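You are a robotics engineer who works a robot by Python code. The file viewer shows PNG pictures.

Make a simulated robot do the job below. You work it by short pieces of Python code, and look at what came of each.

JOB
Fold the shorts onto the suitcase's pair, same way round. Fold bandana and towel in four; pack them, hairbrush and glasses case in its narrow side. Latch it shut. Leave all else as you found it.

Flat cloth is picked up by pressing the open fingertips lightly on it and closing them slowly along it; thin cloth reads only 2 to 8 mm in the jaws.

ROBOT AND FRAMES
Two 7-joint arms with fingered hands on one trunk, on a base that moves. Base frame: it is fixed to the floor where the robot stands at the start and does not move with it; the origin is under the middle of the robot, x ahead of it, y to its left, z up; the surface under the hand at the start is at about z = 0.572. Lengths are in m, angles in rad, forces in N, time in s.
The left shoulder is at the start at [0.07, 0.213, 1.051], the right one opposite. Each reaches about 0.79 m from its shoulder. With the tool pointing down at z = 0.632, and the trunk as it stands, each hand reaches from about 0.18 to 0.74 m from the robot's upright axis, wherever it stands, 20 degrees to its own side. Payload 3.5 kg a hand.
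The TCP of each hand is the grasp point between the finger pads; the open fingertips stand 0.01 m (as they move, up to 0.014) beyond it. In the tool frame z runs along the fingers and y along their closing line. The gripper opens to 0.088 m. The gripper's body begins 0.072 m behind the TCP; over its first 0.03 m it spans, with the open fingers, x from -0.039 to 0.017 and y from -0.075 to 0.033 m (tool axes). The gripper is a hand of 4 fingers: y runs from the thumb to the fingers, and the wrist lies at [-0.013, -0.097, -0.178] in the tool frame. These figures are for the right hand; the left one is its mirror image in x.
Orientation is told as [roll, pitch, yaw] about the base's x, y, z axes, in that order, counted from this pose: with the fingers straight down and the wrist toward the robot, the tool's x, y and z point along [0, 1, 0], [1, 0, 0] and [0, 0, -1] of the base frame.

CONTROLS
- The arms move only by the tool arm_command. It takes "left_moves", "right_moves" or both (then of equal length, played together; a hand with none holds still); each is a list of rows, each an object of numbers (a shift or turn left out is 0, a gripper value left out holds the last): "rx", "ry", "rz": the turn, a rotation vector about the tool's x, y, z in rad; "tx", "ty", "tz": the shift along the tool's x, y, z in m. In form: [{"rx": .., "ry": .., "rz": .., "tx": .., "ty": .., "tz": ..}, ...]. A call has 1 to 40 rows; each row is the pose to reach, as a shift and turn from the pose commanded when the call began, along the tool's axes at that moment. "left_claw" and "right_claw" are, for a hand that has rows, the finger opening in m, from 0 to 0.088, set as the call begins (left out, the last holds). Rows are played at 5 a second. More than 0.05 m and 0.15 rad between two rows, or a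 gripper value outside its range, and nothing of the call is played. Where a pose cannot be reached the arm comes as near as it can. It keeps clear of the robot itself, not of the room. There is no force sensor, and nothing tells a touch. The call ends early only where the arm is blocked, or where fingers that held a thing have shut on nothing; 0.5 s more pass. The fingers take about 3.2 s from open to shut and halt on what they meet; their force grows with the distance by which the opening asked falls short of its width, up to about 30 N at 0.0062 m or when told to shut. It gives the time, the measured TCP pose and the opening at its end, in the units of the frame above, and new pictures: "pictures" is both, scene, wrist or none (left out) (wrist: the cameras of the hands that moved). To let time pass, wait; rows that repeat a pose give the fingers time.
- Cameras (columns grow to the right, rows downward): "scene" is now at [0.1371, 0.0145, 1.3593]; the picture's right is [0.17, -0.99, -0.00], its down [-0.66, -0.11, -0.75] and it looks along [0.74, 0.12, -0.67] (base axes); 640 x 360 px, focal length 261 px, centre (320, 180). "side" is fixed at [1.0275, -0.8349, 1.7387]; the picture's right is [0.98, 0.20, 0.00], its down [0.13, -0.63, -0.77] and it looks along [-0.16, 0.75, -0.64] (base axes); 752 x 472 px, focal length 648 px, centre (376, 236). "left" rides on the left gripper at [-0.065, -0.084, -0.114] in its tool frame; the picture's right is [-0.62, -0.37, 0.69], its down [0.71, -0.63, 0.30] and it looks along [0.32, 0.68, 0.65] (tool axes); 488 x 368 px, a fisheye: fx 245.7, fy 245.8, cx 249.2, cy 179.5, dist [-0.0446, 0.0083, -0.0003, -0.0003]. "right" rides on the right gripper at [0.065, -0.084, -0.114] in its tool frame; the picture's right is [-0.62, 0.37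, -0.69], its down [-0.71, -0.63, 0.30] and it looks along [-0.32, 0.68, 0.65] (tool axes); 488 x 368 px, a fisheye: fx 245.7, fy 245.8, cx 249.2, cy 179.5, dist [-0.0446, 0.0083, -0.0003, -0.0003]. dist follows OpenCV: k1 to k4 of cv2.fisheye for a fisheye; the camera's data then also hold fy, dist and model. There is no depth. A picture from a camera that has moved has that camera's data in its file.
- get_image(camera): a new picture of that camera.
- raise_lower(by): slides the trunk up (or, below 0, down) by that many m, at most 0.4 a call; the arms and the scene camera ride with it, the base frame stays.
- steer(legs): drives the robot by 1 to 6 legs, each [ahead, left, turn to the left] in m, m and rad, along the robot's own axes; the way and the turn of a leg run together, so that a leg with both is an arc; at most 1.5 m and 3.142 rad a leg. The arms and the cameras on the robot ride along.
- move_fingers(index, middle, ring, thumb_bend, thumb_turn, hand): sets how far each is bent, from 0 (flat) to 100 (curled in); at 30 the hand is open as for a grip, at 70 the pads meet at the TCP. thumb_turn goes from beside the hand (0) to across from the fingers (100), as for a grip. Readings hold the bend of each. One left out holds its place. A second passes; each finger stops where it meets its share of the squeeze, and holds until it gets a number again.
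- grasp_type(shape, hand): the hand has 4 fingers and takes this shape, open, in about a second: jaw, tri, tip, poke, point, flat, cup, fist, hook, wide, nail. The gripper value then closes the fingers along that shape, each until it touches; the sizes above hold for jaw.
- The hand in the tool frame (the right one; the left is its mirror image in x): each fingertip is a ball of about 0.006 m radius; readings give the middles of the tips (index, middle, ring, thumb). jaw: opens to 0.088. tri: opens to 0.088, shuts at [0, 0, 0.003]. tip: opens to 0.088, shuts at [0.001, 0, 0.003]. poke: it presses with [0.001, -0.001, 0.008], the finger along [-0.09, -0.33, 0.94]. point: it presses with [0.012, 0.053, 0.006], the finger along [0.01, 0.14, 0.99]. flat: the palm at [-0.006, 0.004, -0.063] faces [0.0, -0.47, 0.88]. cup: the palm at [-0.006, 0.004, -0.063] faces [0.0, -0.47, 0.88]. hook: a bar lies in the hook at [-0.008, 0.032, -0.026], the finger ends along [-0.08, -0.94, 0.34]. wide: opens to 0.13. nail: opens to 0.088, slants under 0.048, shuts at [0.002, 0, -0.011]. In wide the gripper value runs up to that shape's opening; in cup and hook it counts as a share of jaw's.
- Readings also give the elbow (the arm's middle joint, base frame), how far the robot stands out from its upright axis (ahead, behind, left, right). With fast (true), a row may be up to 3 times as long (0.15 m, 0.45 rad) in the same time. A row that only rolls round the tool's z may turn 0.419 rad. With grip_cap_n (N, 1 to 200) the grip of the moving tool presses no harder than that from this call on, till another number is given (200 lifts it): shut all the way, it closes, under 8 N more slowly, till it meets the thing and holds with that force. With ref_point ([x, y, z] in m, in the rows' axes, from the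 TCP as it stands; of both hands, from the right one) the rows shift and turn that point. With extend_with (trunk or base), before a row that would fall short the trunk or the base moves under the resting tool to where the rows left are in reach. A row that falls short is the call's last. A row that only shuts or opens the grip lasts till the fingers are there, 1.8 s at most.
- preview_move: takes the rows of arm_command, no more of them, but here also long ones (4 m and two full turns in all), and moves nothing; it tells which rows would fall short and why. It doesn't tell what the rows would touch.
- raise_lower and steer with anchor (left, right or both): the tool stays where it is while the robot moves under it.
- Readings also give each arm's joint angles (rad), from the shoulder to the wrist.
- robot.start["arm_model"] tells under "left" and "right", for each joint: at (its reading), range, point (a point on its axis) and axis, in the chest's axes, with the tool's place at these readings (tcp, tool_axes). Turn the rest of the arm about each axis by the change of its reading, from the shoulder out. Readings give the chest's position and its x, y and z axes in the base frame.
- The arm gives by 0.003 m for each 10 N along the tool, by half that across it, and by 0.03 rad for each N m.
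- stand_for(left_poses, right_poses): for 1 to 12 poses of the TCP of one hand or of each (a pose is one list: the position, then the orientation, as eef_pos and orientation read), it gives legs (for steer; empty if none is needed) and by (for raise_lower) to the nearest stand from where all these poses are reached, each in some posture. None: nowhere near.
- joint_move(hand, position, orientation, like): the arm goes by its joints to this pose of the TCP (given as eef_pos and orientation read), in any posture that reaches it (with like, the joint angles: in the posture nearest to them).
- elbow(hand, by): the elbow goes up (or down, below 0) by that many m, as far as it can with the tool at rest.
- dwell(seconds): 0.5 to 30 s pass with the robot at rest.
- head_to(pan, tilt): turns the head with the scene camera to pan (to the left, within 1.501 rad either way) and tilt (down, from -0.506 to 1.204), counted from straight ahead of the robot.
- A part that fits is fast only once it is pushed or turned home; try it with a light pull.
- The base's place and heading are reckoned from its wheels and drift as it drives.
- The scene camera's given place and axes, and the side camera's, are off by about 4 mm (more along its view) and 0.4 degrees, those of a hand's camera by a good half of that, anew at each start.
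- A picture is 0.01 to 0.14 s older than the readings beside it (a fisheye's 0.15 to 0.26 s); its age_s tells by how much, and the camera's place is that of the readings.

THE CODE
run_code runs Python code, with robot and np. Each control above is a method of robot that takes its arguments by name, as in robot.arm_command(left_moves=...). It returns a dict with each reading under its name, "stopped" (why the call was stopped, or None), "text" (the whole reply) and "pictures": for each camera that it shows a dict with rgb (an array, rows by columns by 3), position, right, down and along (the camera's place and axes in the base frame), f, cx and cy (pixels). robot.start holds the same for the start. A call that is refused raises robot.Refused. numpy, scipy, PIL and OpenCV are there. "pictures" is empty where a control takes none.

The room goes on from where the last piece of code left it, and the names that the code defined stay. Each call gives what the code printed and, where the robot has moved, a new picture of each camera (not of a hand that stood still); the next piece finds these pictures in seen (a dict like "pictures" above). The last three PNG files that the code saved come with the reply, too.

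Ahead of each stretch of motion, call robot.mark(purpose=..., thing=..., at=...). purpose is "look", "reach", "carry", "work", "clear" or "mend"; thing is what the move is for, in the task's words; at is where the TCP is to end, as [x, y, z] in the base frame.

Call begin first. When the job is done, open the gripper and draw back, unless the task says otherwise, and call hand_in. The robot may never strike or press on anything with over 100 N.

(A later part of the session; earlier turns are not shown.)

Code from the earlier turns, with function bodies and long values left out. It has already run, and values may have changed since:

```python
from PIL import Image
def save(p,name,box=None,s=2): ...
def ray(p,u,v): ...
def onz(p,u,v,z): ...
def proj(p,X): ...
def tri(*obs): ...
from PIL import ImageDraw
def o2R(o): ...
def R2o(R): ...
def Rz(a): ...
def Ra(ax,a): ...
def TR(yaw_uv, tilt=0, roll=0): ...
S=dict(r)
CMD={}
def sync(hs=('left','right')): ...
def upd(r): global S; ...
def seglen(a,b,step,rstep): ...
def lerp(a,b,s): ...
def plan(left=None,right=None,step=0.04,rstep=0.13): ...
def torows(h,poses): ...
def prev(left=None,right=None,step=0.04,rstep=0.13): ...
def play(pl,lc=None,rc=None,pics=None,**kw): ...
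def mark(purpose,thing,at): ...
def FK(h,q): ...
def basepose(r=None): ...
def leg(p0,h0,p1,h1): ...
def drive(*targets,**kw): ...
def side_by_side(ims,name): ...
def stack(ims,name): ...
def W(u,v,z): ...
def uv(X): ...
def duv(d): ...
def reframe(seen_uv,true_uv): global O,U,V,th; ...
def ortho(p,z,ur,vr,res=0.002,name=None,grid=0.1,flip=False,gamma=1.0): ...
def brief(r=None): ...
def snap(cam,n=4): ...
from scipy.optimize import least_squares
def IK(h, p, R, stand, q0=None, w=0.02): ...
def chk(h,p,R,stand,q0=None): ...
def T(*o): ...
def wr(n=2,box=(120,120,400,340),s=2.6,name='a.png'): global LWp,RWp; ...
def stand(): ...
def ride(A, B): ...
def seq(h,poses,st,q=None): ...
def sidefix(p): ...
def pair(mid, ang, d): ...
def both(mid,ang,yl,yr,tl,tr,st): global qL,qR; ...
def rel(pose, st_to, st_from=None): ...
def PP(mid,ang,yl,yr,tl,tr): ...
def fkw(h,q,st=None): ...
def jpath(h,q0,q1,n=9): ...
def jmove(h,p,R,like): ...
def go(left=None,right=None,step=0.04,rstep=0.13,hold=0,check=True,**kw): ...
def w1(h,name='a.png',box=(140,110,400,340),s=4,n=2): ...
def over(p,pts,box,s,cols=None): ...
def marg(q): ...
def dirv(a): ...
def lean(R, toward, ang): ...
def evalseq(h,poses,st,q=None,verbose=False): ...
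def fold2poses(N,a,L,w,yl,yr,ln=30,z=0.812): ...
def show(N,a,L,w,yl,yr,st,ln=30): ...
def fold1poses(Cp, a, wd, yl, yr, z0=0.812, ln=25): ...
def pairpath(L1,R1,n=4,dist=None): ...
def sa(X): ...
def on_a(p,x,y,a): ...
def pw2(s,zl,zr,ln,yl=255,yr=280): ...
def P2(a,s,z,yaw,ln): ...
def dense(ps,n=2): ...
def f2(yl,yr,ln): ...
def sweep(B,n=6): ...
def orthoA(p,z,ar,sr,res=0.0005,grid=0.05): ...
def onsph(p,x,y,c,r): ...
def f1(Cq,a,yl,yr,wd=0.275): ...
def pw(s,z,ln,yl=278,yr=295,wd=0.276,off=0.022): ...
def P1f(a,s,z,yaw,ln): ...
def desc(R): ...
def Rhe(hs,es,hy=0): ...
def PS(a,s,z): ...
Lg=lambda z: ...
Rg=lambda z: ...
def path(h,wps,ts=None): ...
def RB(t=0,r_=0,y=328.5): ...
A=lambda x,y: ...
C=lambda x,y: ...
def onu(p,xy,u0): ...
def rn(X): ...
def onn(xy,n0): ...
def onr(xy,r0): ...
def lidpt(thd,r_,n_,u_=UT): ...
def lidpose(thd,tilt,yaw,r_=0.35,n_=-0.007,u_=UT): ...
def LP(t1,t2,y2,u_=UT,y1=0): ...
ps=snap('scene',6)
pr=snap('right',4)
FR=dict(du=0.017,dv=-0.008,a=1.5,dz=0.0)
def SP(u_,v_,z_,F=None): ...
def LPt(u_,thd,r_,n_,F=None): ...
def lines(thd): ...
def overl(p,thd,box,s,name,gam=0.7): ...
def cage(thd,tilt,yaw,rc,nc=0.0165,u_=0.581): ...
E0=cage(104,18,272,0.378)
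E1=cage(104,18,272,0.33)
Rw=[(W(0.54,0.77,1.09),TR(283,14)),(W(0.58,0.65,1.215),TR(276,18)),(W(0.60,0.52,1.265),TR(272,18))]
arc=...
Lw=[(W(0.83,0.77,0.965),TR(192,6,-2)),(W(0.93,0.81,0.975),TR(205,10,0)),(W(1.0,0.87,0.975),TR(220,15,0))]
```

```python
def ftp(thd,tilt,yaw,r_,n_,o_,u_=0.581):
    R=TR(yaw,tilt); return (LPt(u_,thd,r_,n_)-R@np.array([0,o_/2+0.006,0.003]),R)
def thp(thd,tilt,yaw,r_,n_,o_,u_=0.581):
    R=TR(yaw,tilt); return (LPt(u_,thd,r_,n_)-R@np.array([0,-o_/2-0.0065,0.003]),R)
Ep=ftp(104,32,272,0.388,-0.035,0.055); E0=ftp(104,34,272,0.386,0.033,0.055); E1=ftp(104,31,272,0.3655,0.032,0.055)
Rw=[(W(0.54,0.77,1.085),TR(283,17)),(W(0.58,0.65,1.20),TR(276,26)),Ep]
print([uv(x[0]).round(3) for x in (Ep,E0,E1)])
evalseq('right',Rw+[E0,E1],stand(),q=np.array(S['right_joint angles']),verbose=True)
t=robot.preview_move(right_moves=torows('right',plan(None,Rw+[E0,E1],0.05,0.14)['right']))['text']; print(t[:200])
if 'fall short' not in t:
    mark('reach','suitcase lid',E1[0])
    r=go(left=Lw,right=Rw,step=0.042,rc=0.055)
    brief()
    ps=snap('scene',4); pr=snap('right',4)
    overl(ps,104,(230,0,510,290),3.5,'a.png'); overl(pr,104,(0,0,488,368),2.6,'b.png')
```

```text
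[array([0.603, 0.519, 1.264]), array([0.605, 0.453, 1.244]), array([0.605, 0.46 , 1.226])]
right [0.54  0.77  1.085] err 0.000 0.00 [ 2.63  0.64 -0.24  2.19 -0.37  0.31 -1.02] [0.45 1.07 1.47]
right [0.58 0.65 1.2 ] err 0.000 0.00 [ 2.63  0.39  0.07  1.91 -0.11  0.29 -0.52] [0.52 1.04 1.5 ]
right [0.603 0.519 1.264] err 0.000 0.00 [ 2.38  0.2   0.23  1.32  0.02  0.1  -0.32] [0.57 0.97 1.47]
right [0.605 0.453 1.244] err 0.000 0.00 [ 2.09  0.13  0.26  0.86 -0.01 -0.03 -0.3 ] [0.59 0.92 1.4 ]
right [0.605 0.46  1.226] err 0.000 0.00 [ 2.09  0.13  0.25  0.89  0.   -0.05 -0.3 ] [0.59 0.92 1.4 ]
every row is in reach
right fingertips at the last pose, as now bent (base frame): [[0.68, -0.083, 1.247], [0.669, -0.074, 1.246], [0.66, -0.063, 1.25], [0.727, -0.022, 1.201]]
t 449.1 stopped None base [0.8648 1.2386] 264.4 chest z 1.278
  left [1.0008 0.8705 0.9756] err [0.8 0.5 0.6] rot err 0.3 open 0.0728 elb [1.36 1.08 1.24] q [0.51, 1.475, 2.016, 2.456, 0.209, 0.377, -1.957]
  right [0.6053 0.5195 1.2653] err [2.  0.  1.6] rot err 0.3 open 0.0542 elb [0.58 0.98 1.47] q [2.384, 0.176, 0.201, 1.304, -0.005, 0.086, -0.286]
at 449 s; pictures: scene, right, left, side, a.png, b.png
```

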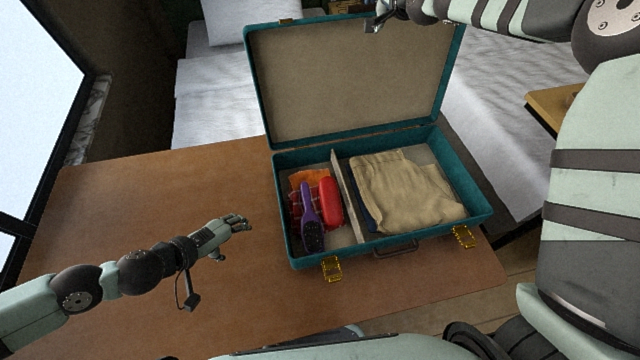

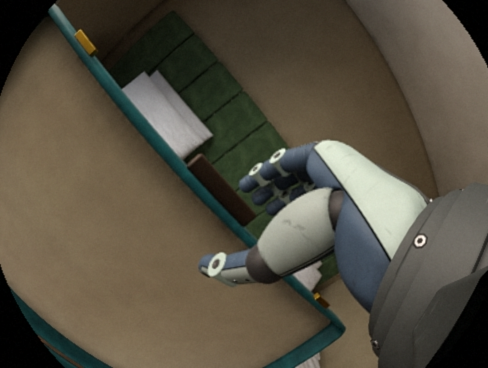

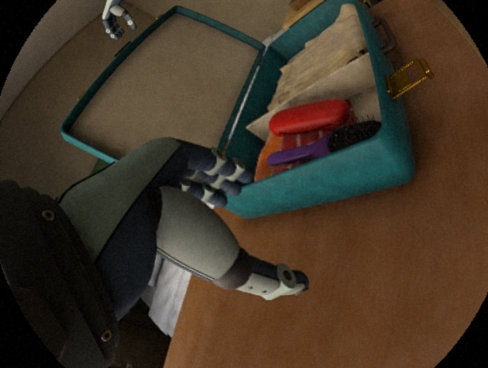

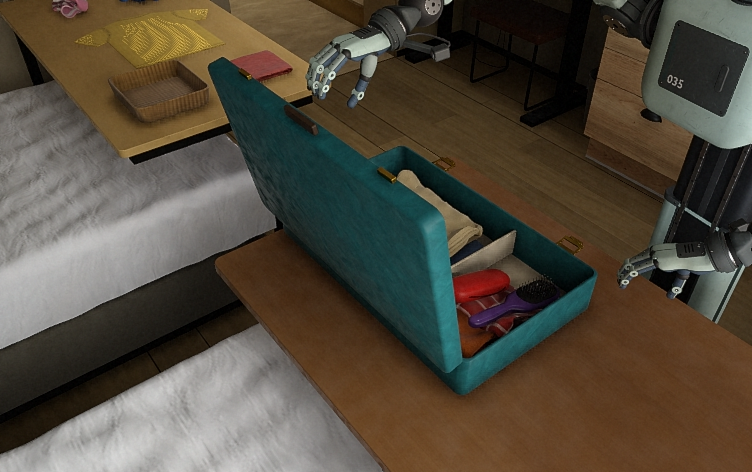

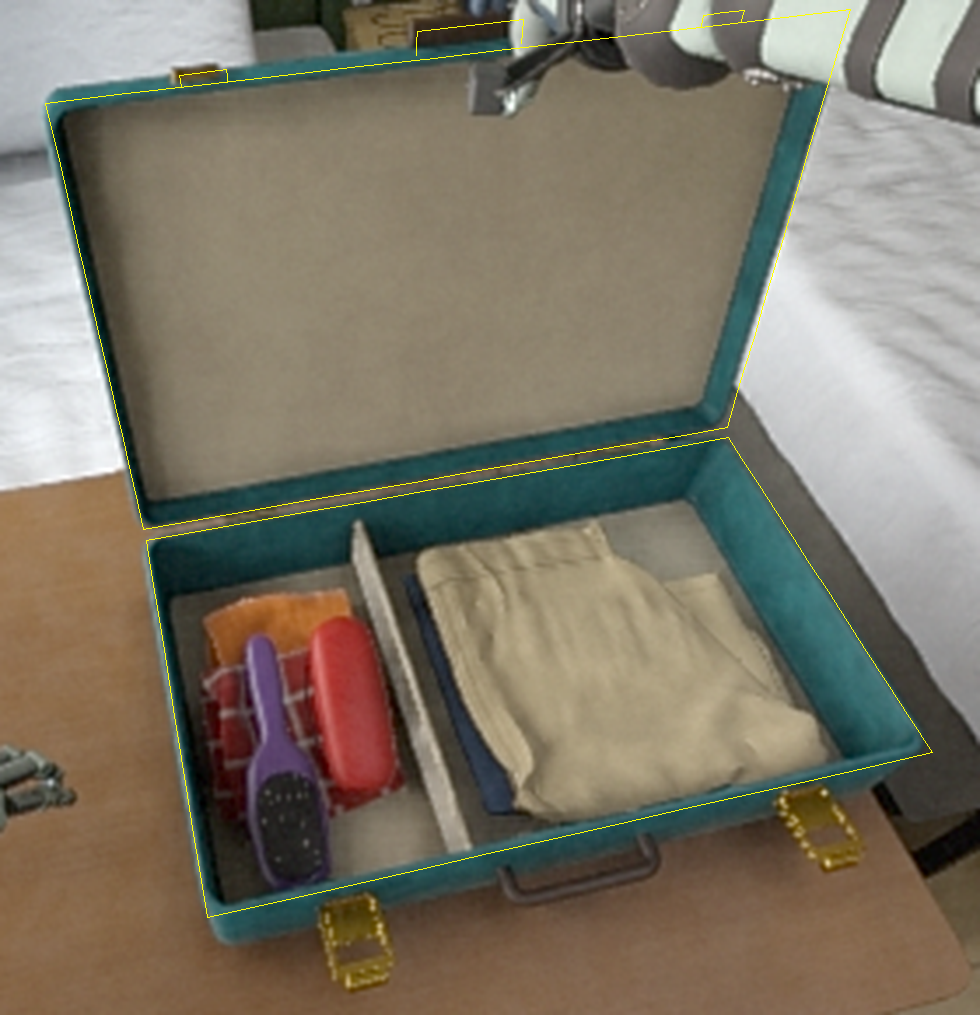

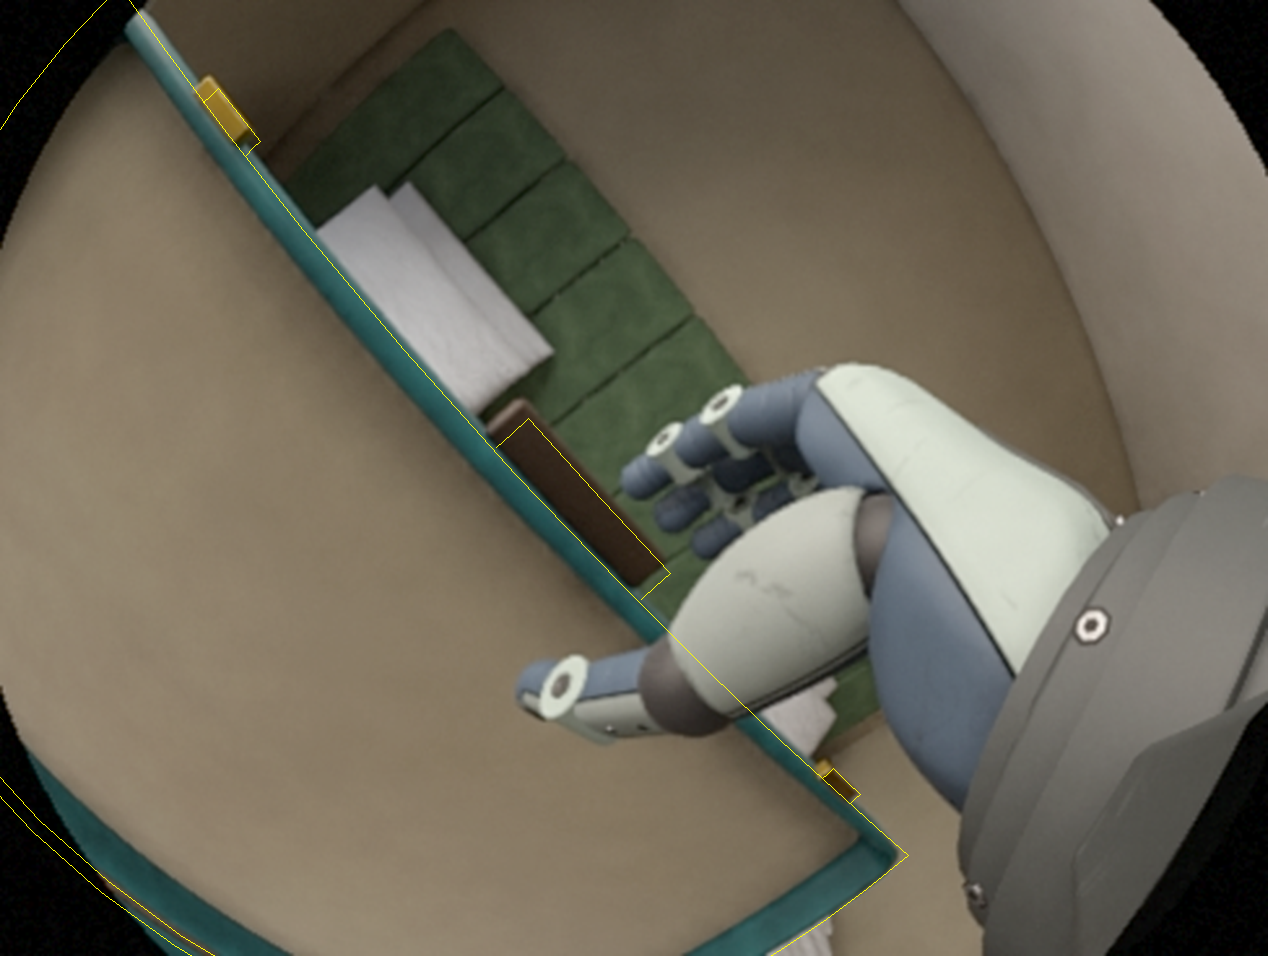

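```python
obs=[((0.616,0.3735,0.012),(519,403)),((0.538,0.3735,0.012),(661,561)),((0.785,0.366,0.0015),(207,78)),((0.753,0.366,0.0015),(249,127)),((0.404,0.366,0.0015),(826,763)),((0.372,0.366,0.0015),(856,791))]
def resid(x):
    F=dict(du=x[0],dv=x[1],a=x[2],dz=x[3])
    P=np.array(proj(pr,np.array([LPt(o[0][0],104,o[0][1],o[0][2],F) for o in obs]))).reshape(-1,2)
    return np.r_[(P-(np.array([o[1] for o in obs])/2.6-0.5)).ravel(),(x[2]-1.5)*1.0]
s=least_squares(resid,[0.017,-0.008,1.5,0]); print(s.x.round(4),resid(s.x).round(1))
```

```text
[ 0.0225 -0.0069  1.7368  0.0005] [-1.1  0.3 -0.2  0.5  0.6 -0.8  0.1  0.5  0.9 -0.1  0.1 -0.7  0.2]
at 449 s; pictures: none, as the robot has not moved
```

```python
FR.update(du=0.0215,dv=-0.007,a=1.6,dz=0.0005)
E0=ftp(104,34,272,0.386,0.032,0.055,0.583); E1=ftp(104,31,272,0.3655,0.031,0.055,0.583)
r=go(right=[E0,E1],step=[0.024,0.01])
brief()
pr=snap('right',3); overl(pr,104,(120,60,400,320),3.5,'b.png')
pd=snap('side',4); save(pd,'a.png',(250,50,400,170),7)
```

```text
t 450.6 stopped None base [0.8648 1.2386] 264.4 chest z 1.278
  left [1.0004 0.8703 0.9754] err [0.4 0.3 0.4] rot err 0.3 open 0.0728 elb [1.36 1.08 1.24] q [0.51, 1.473, 2.016, 2.456, 0.209, 0.379, -1.957]
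  right [0.6135 0.4617 1.228 ] err [ 1.6 -0.6  1. ] rot err 0.3 open 0.0542 elb [0.6  0.93 1.4 ] q [2.105, 0.098, 0.222, 0.897, -0.005, -0.045, -0.264]
at 451 s; pictures: scene, right, side, b.png, a.png
```

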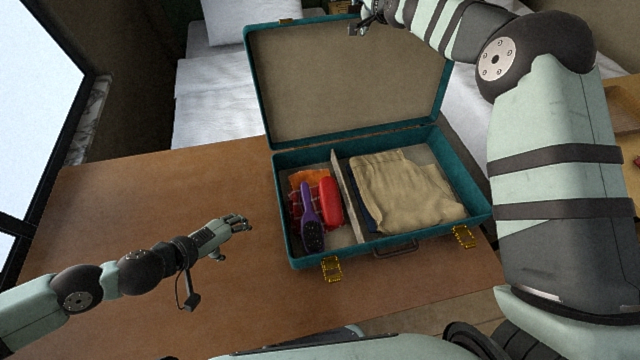

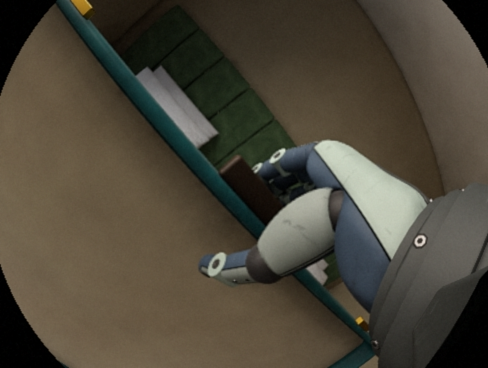

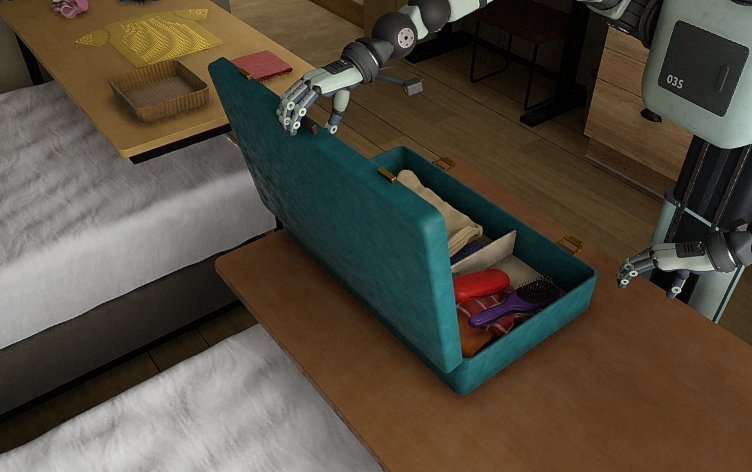

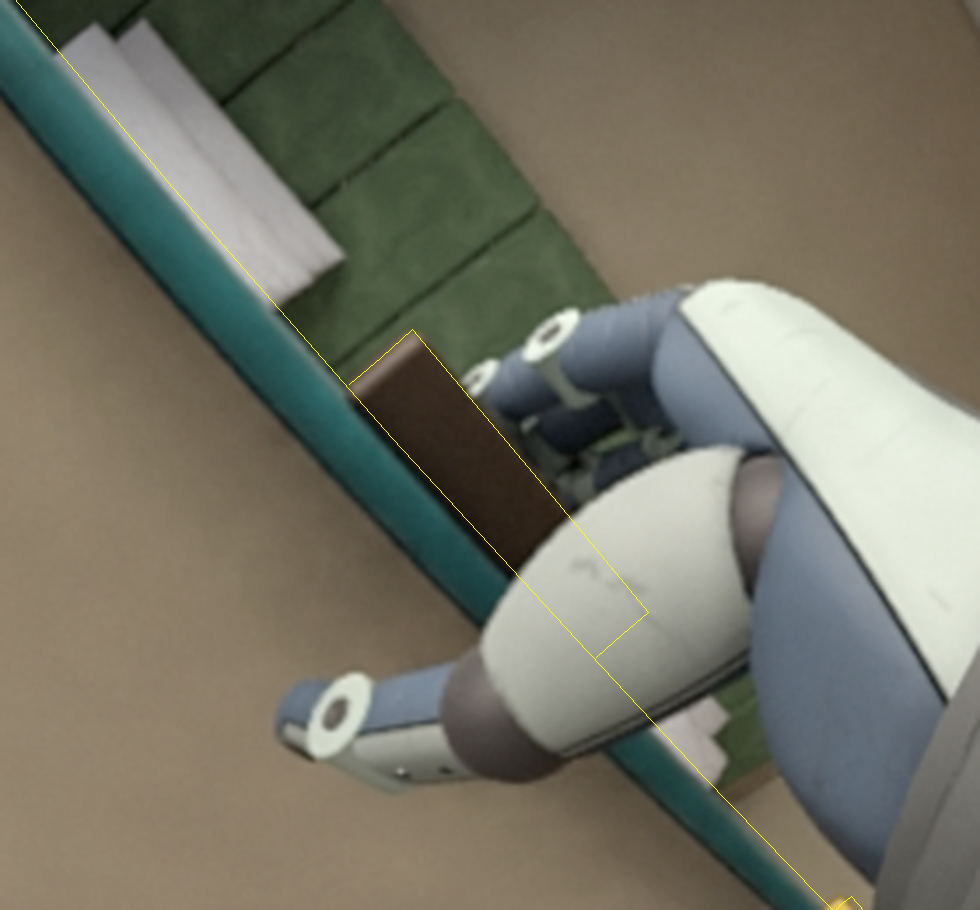

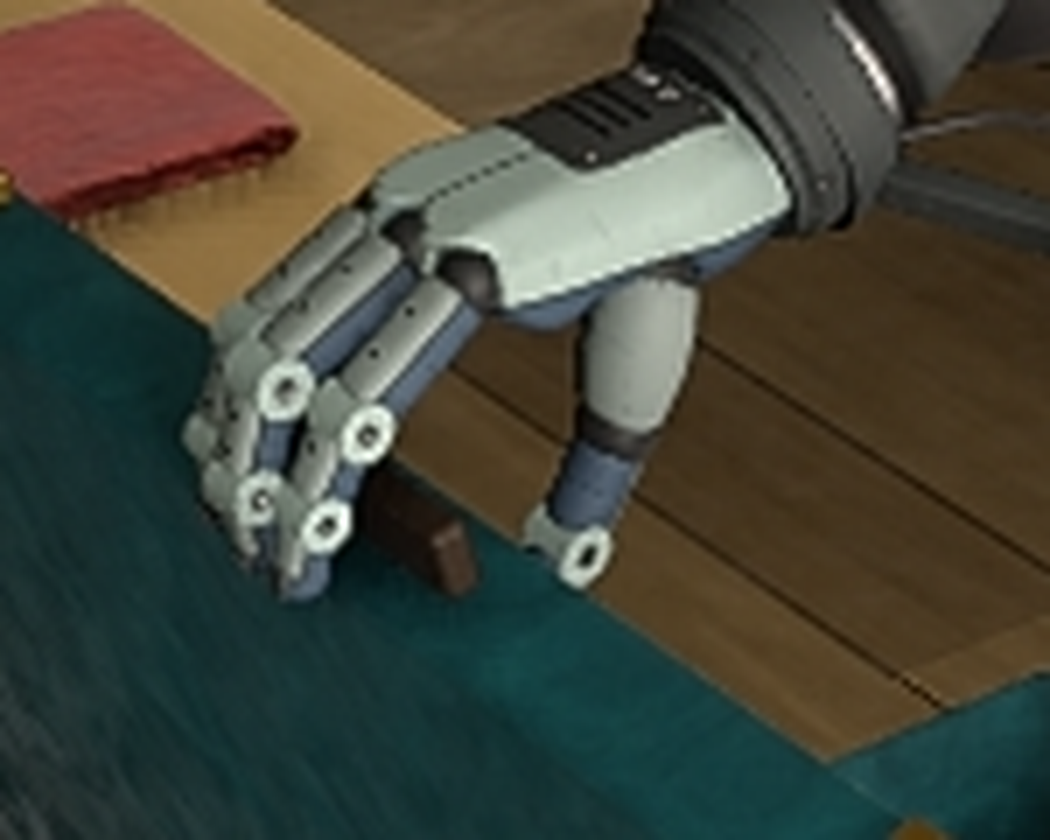

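```python
mark('work','suitcase lid',LPt(0.58,0,0.36,0.02))
A1=[ftp(103,31,272,0.366,0.0255,0.03,0.583),ftp(96,30,273,0.3655,0.025,0.03,0.583),ftp(88,31,275,0.3655,0.025,0.03,0.583),ftp(80,32,277,0.3655,0.025,0.03,0.583),ftp(72,34,279,0.3655,0.025,0.03,0.583)]
r=go(right=A1,step=[0.003,0.014,0.018,0.018,0.018],rc=0.03,grip_cap_n=8)
brief(); print(S['right_bend'],S['right_fingertips'])
pr=snap('right',3); overl(pr,72,(120,60,400,320),3.5,'b.png')
pd=snap('side',4); save(pd,'a.png',(320,20,490,150),6)
plw=snap('left',3); overl(plw,72,(0,0,488,368),2,'c.png')
```

```text
t 454.4 stopped None base [0.8648 1.2386] 264.4 chest z 1.2772
  left [1.0001 0.8708 0.9758] err [0.1 0.8 0.8] rot err 0.3 open 0.0728 elb [1.36 1.08 1.24] q [0.513, 1.471, 2.018, 2.454, 0.216, 0.379, -1.951]
  right [0.6052 0.6591 1.2429] err [1.1 0.7 2.3] rot err 0.3 open 0.0285 elb [0.52 1.07 1.52] q [2.728, 0.387, 0.066, 1.995, -0.197, 0.394, -0.559]
[57.0, 56.0, 56.0, 56.0, 100.0] [[0.0064, 0.0186, 0.0036], [-0.0086, 0.0206, 0.0027], [-0.0231, 0.0225, 0.0001], [-0.0005, -0.0218, 0.0028]]
at 454 s; pictures: scene, right, side, b.png, a.png, c.png
```

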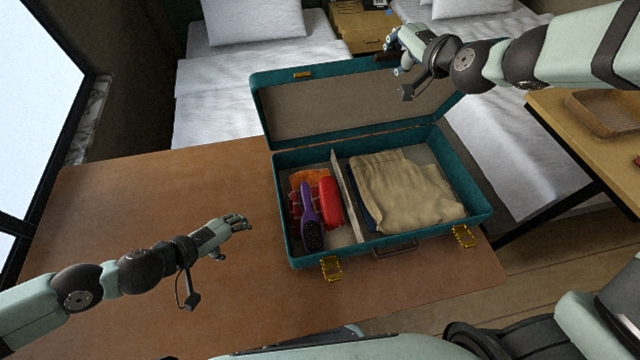

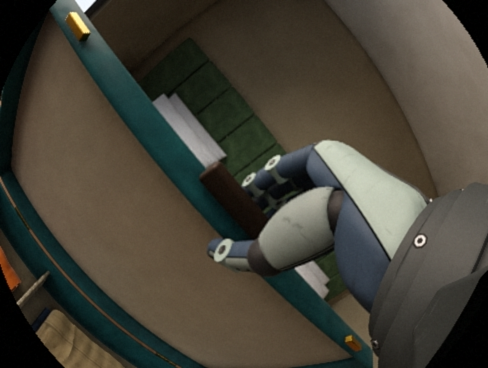

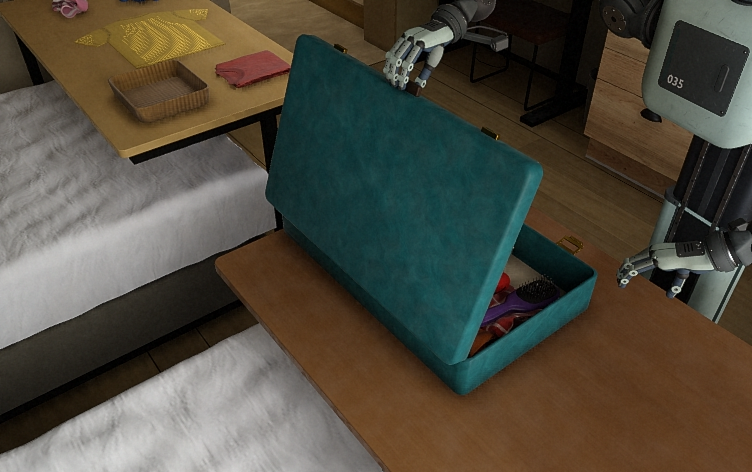

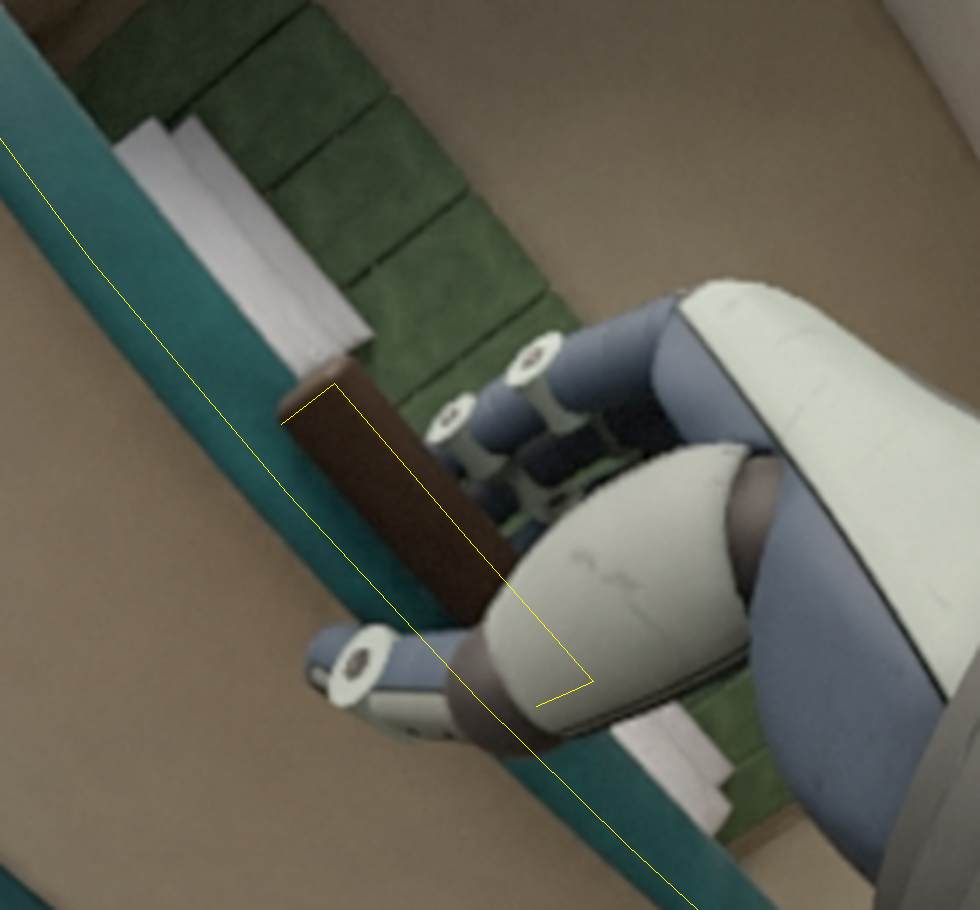

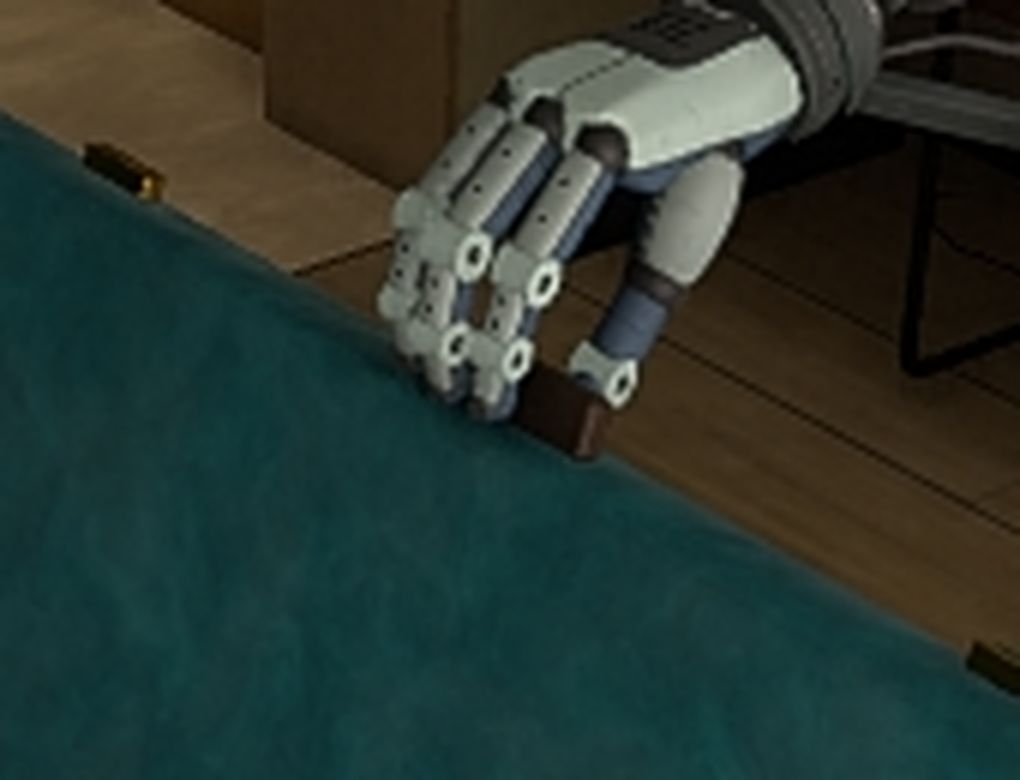

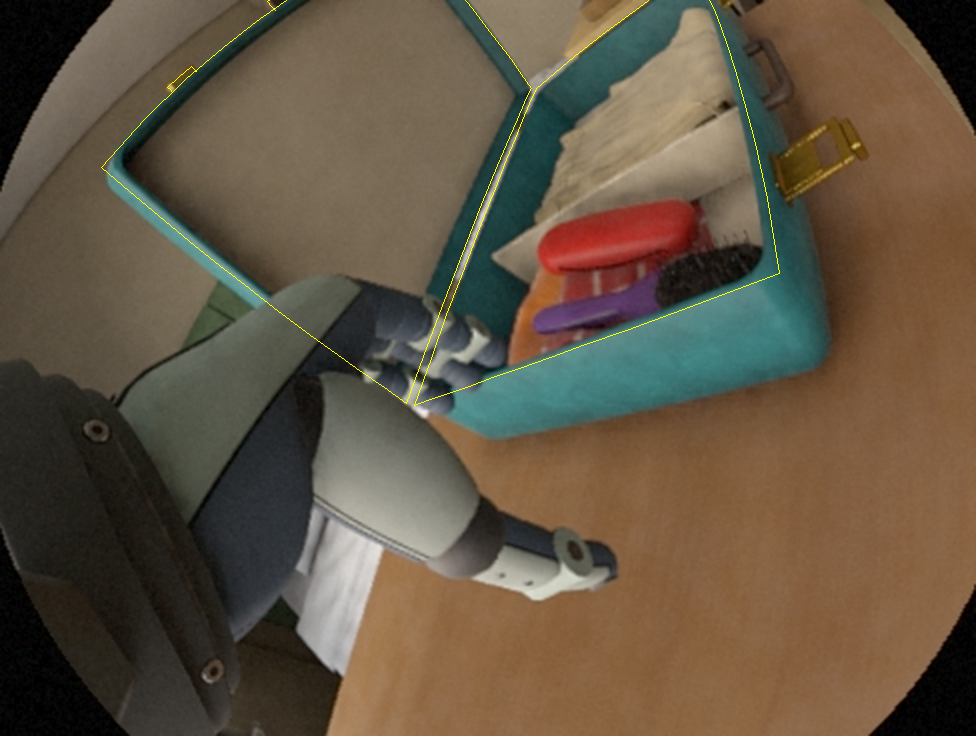

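```python
def inlid(X,thd):
    o=LPt(0.58,thd,0,0); eu=LPt(1.58,thd,0,0)-o; er=LPt(0.58,thd,1,0)-o; en=LPt(0.58,thd,0,1)-o
    d=X-o; return np.array([0.58+d@eu,d@er,d@en])
def show(pose,thd,o_):
    p,R=pose; y=o_/2+0.006
    print(thd,uv(p).round(3),[inlid(p+R@np.array(t),thd).round(3) for t in [(0.005,y,0.003),(-0.023,y,0),(0,-y,0.003)]])
S2=[(72,32,279,0.355,-0.010,0.044),(72,23,280,0.347,-0.008,0.044),(62,24,283,0.352,-0.008,0.044),(50,28,288,0.353,-0.008,0.044),(40,32,292,0.353,-0.008,0.044)]
S3=[(30,36,296,0.354,-0.008,0.058),(20,40,299,0.354,-0.008,0.058),(12,44,302,0.354,-0.008,0.058),(5,46,304,0.354,-0.008,0.058)]
for s_ in S2+S3: show(thp(*s_,0.577),s_[0],s_[-1])
A2=[thp(*s_,0.577) for s_ in S2]; A3=[thp(*s_,0.577) for s_ in S3]
evalseq('right',A2+A3,stand(),q=np.array(S['right_joint angles']),verbose=True)
t=robot.preview_move(right_moves=torows('right',plan(None,A2+A3,0.03,0.14)['right']))['text']; print(t[:300])
```

```text
72 [0.604 0.647 1.247] [array([0.588, 0.369, 0.044]), array([0.56 , 0.371, 0.047]), array([ 0.577,  0.355, -0.01 ])]
72 [0.605 0.64  1.236] [array([0.59 , 0.352, 0.047]), array([0.562, 0.354, 0.051]), array([ 0.577,  0.347, -0.008])]
62 [0.604 0.698 1.216] [array([0.592, 0.349, 0.047]), array([0.564, 0.349, 0.052]), array([ 0.577,  0.352, -0.008])]
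50 [0.604 0.761 1.176] [array([0.596, 0.343, 0.045]), array([0.569, 0.341, 0.051]), array([ 0.577,  0.353, -0.008])]
40 [0.604 0.805 1.133] [array([0.598, 0.339, 0.043]), array([0.572, 0.334, 0.05 ]), array([ 0.577,  0.353, -0.008])]
30 [0.607 0.837 1.088] [array([0.605, 0.332, 0.053]), array([0.579, 0.324, 0.06 ]), array([ 0.577,  0.354, -0.008])]
20 [0.606 0.863 1.033] [array([0.606, 0.327, 0.05 ]), array([0.581, 0.317, 0.056]), array([ 0.577,  0.354, -0.008])]
12 [0.606 0.878 0.987] [array([0.607, 0.324, 0.048]), array([0.582, 0.312, 0.053]), array([ 0.577,  0.354, -0.008])]
5 [0.606 0.885 0.945] [array([0.607, 0.32 , 0.046]), array([0.583, 0.307, 0.049]), array([ 0.577,  0.354, -0.008])]
right [0.604 0.647 1.247] err 0.000 0.00 [ 2.71  0.37  0.07  1.94 -0.17  0.32 -0.52] [0.53 1.06 1.52]
right [0.605 0.64  1.236] err 0.000 0.00 [ 2.68  0.31  0.09  1.82 -0.11  0.1  -0.45] [0.54 1.04 1.52]
right [0.604 0.698 1.216] err 0.000 0.00 [ 2.8   0.4   0.01  2.07 -0.18  0.21 -0.6 ] [0.52 1.08 1.52]
right [0.604 0.761 1.176] err 0.000 0.00 [ 2.84  0.62 -0.14  2.32 -0.36  0.36 -0.99] [0.46 1.11 1.5 ]
right [0.604 0.805 1.133] err 0.000 0.00 [ 2.8   0.89 -0.3   2.44 -0.54  0.37 -1.45] [0.4  1.12 1.44]
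right [0.607 0.837 1.088] err 0.000 0.00 [ 2.69  1.15 -0.42  2.45 -0.68  0.25 -1.85] [0.37 1.14 1.37]
right [0.606 0.863 1.033] err 0.000 0.00 [ 2.57  1.44 -0.45  2.36 -0.68  0.05 -2.13] [0.35 1.18 1.29]
right [0.606 0.878 0.987] err 0.000 0.00 [ 2.61  1.69 -0.5   2.21 -0.56 -0.17 -2.26] [0.36 1.22 1.22]
right [0.606 0.885 0.945] err 0.000 0.00 [ 2.68  1.86 -0.57  2.05 -0.47 -0.32 -2.33] [0.37 1.23 1.18]
every row is in reach
right fingertips at the last pose, as now bent (base frame): [[1.001, 0.238, 0.957], [0.986, 0.24, 0.959], [0.972, 0.244, 0.962], [1.0, 0.268, 0.928]]
at 454 s; pictures: scene, side
```

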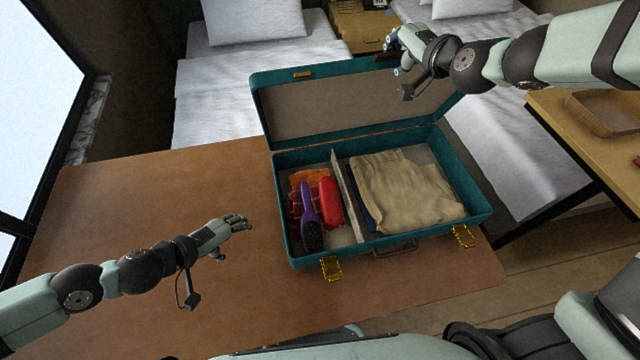

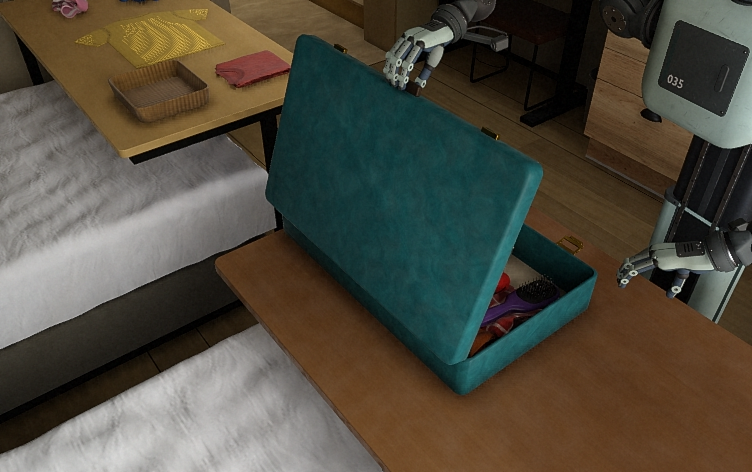

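```python
r=go(right=A2,step=[0.005,0.006,0.018,0.02,0.02],rstep=0.07,rc=0.044)
brief(); print(S['right_bend'],S['right_fingertips'])
pr=snap('right',3); overl(pr,40,(120,60,400,320),3.5,'b.png')
pd=snap('side',4); save(pd,'a.png',(380,50,550,180),6)
plw=snap('left',3); overl(plw,40,(0,0,488,368),2,'c.png')
```

```text
t 458.4 stopped None base [0.8648 1.2386] 264.4 chest z 1.2775
  left [0.999  0.8706 0.9758] err [-1.   0.6  0.8] rot err 0.3 open 0.0728 elb [1.36 1.08 1.24] q [0.515, 1.47, 2.019, 2.454, 0.218, 0.377, -1.95]
  right [0.6046 0.8058 1.1336] err [0.3 1.  0.7] rot err 0.2 open 0.044 elb [0.41 1.12 1.44] q [2.782, 0.853, -0.297, 2.438, -0.574, 0.379, -1.44]
[50.0, 49.0, 50.0, 50.0, 100.0] [[0.005, 0.0276, 0.0037], [-0.009, 0.0288, 0.0035], [-0.0226, 0.0279, -0.0004], [-0.0004, -0.0289, 0.0024]]
at 458 s; pictures: scene, right, side, b.png, a.png, c.png
```

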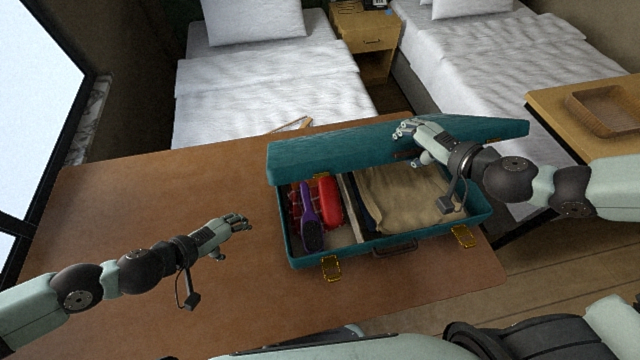

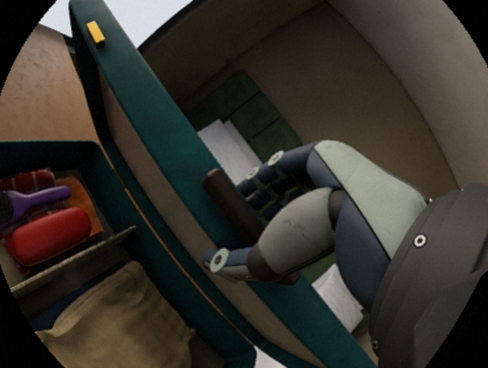

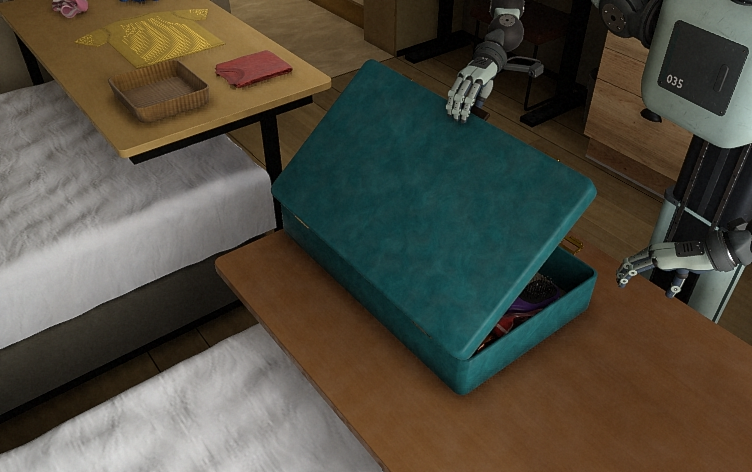

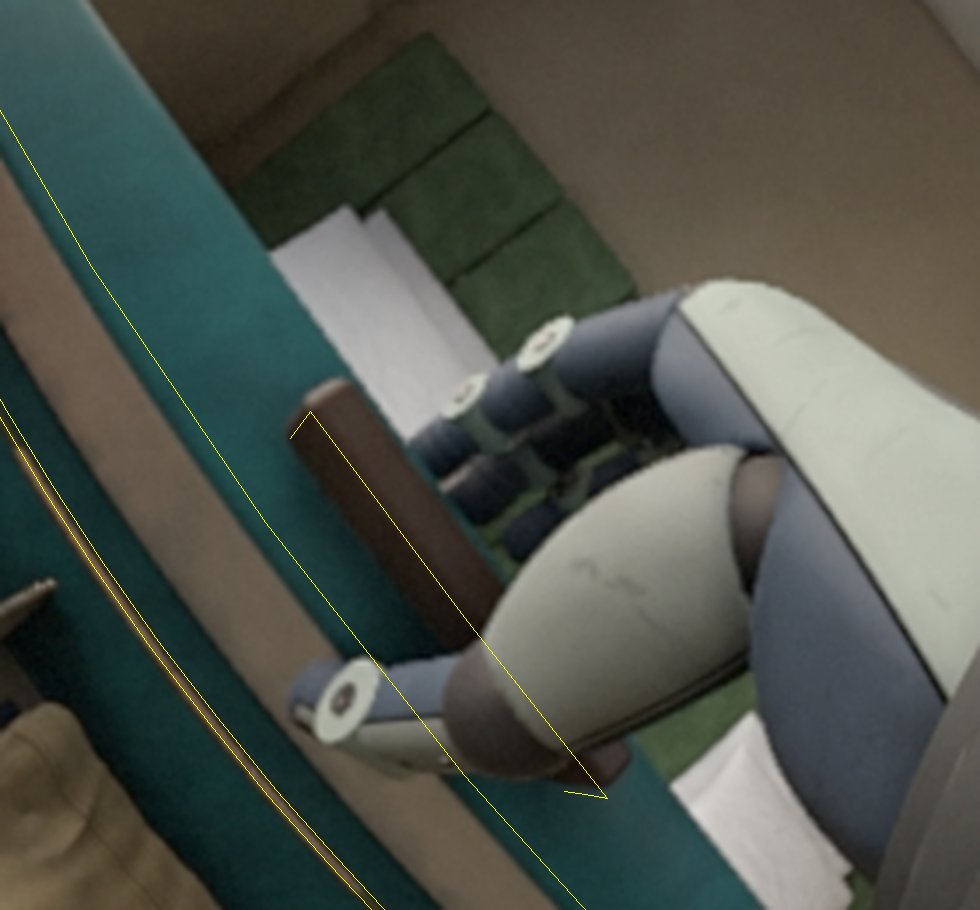

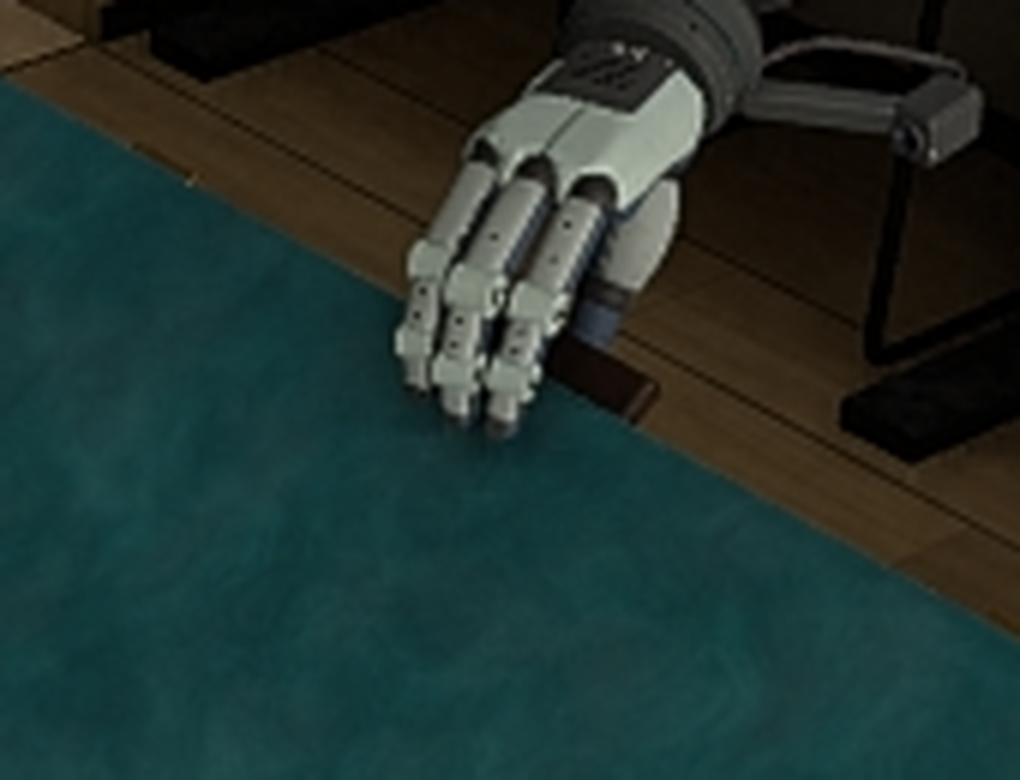

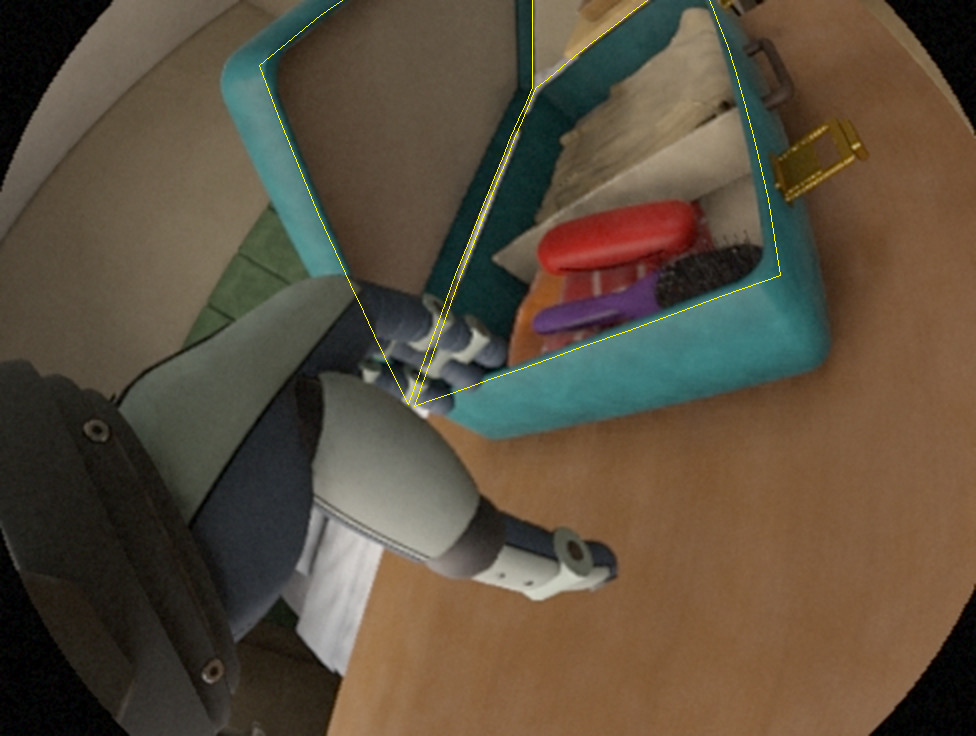

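```python
r=go(right=A3,step=[0.016,0.02,0.018,0.014],rstep=0.07,rc=0.058)
brief(); print(S['right_bend'],S['right_fingertips'])
pr=snap('right',3); overl(pr,5,(60,20,400,330),3,'b.png')
pd=snap('side',4); save(pd,'a.png',(440,110,620,330),4.5)
plw=snap('left',3); overl(plw,5,(200,0,488,250),3.5,'c.png')
```

```text
t 461.9 stopped None base [0.8648 1.2386] 264.4 chest z 1.2782
  left [0.9992 0.8718 0.9761] err [-0.8  1.8  1.1] rot err 0.4 open 0.0728 elb [1.35 1.08 1.24] q [0.513, 1.466, 2.018, 2.449, 0.218, 0.377, -1.951]
  right [0.6076 0.8899 0.9452] err [1.3 5.  0.2] rot err 0.6 open 0.0601 elb [0.38 1.26 1.16] q [2.56, 1.946, -0.365, 2.061, -0.339, -0.323, -2.375]
[44.0, 44.0, 44.0, 42.0, 99.0] [[0.0053, 0.0348, 0.0035], [-0.0092, 0.0347, 0.0032], [-0.0229, 0.0343, -0.0006], [-0.0004, -0.0359, 0.0024]]
at 462 s; pictures: scene, right, side, b.png, a.png, c.png
```

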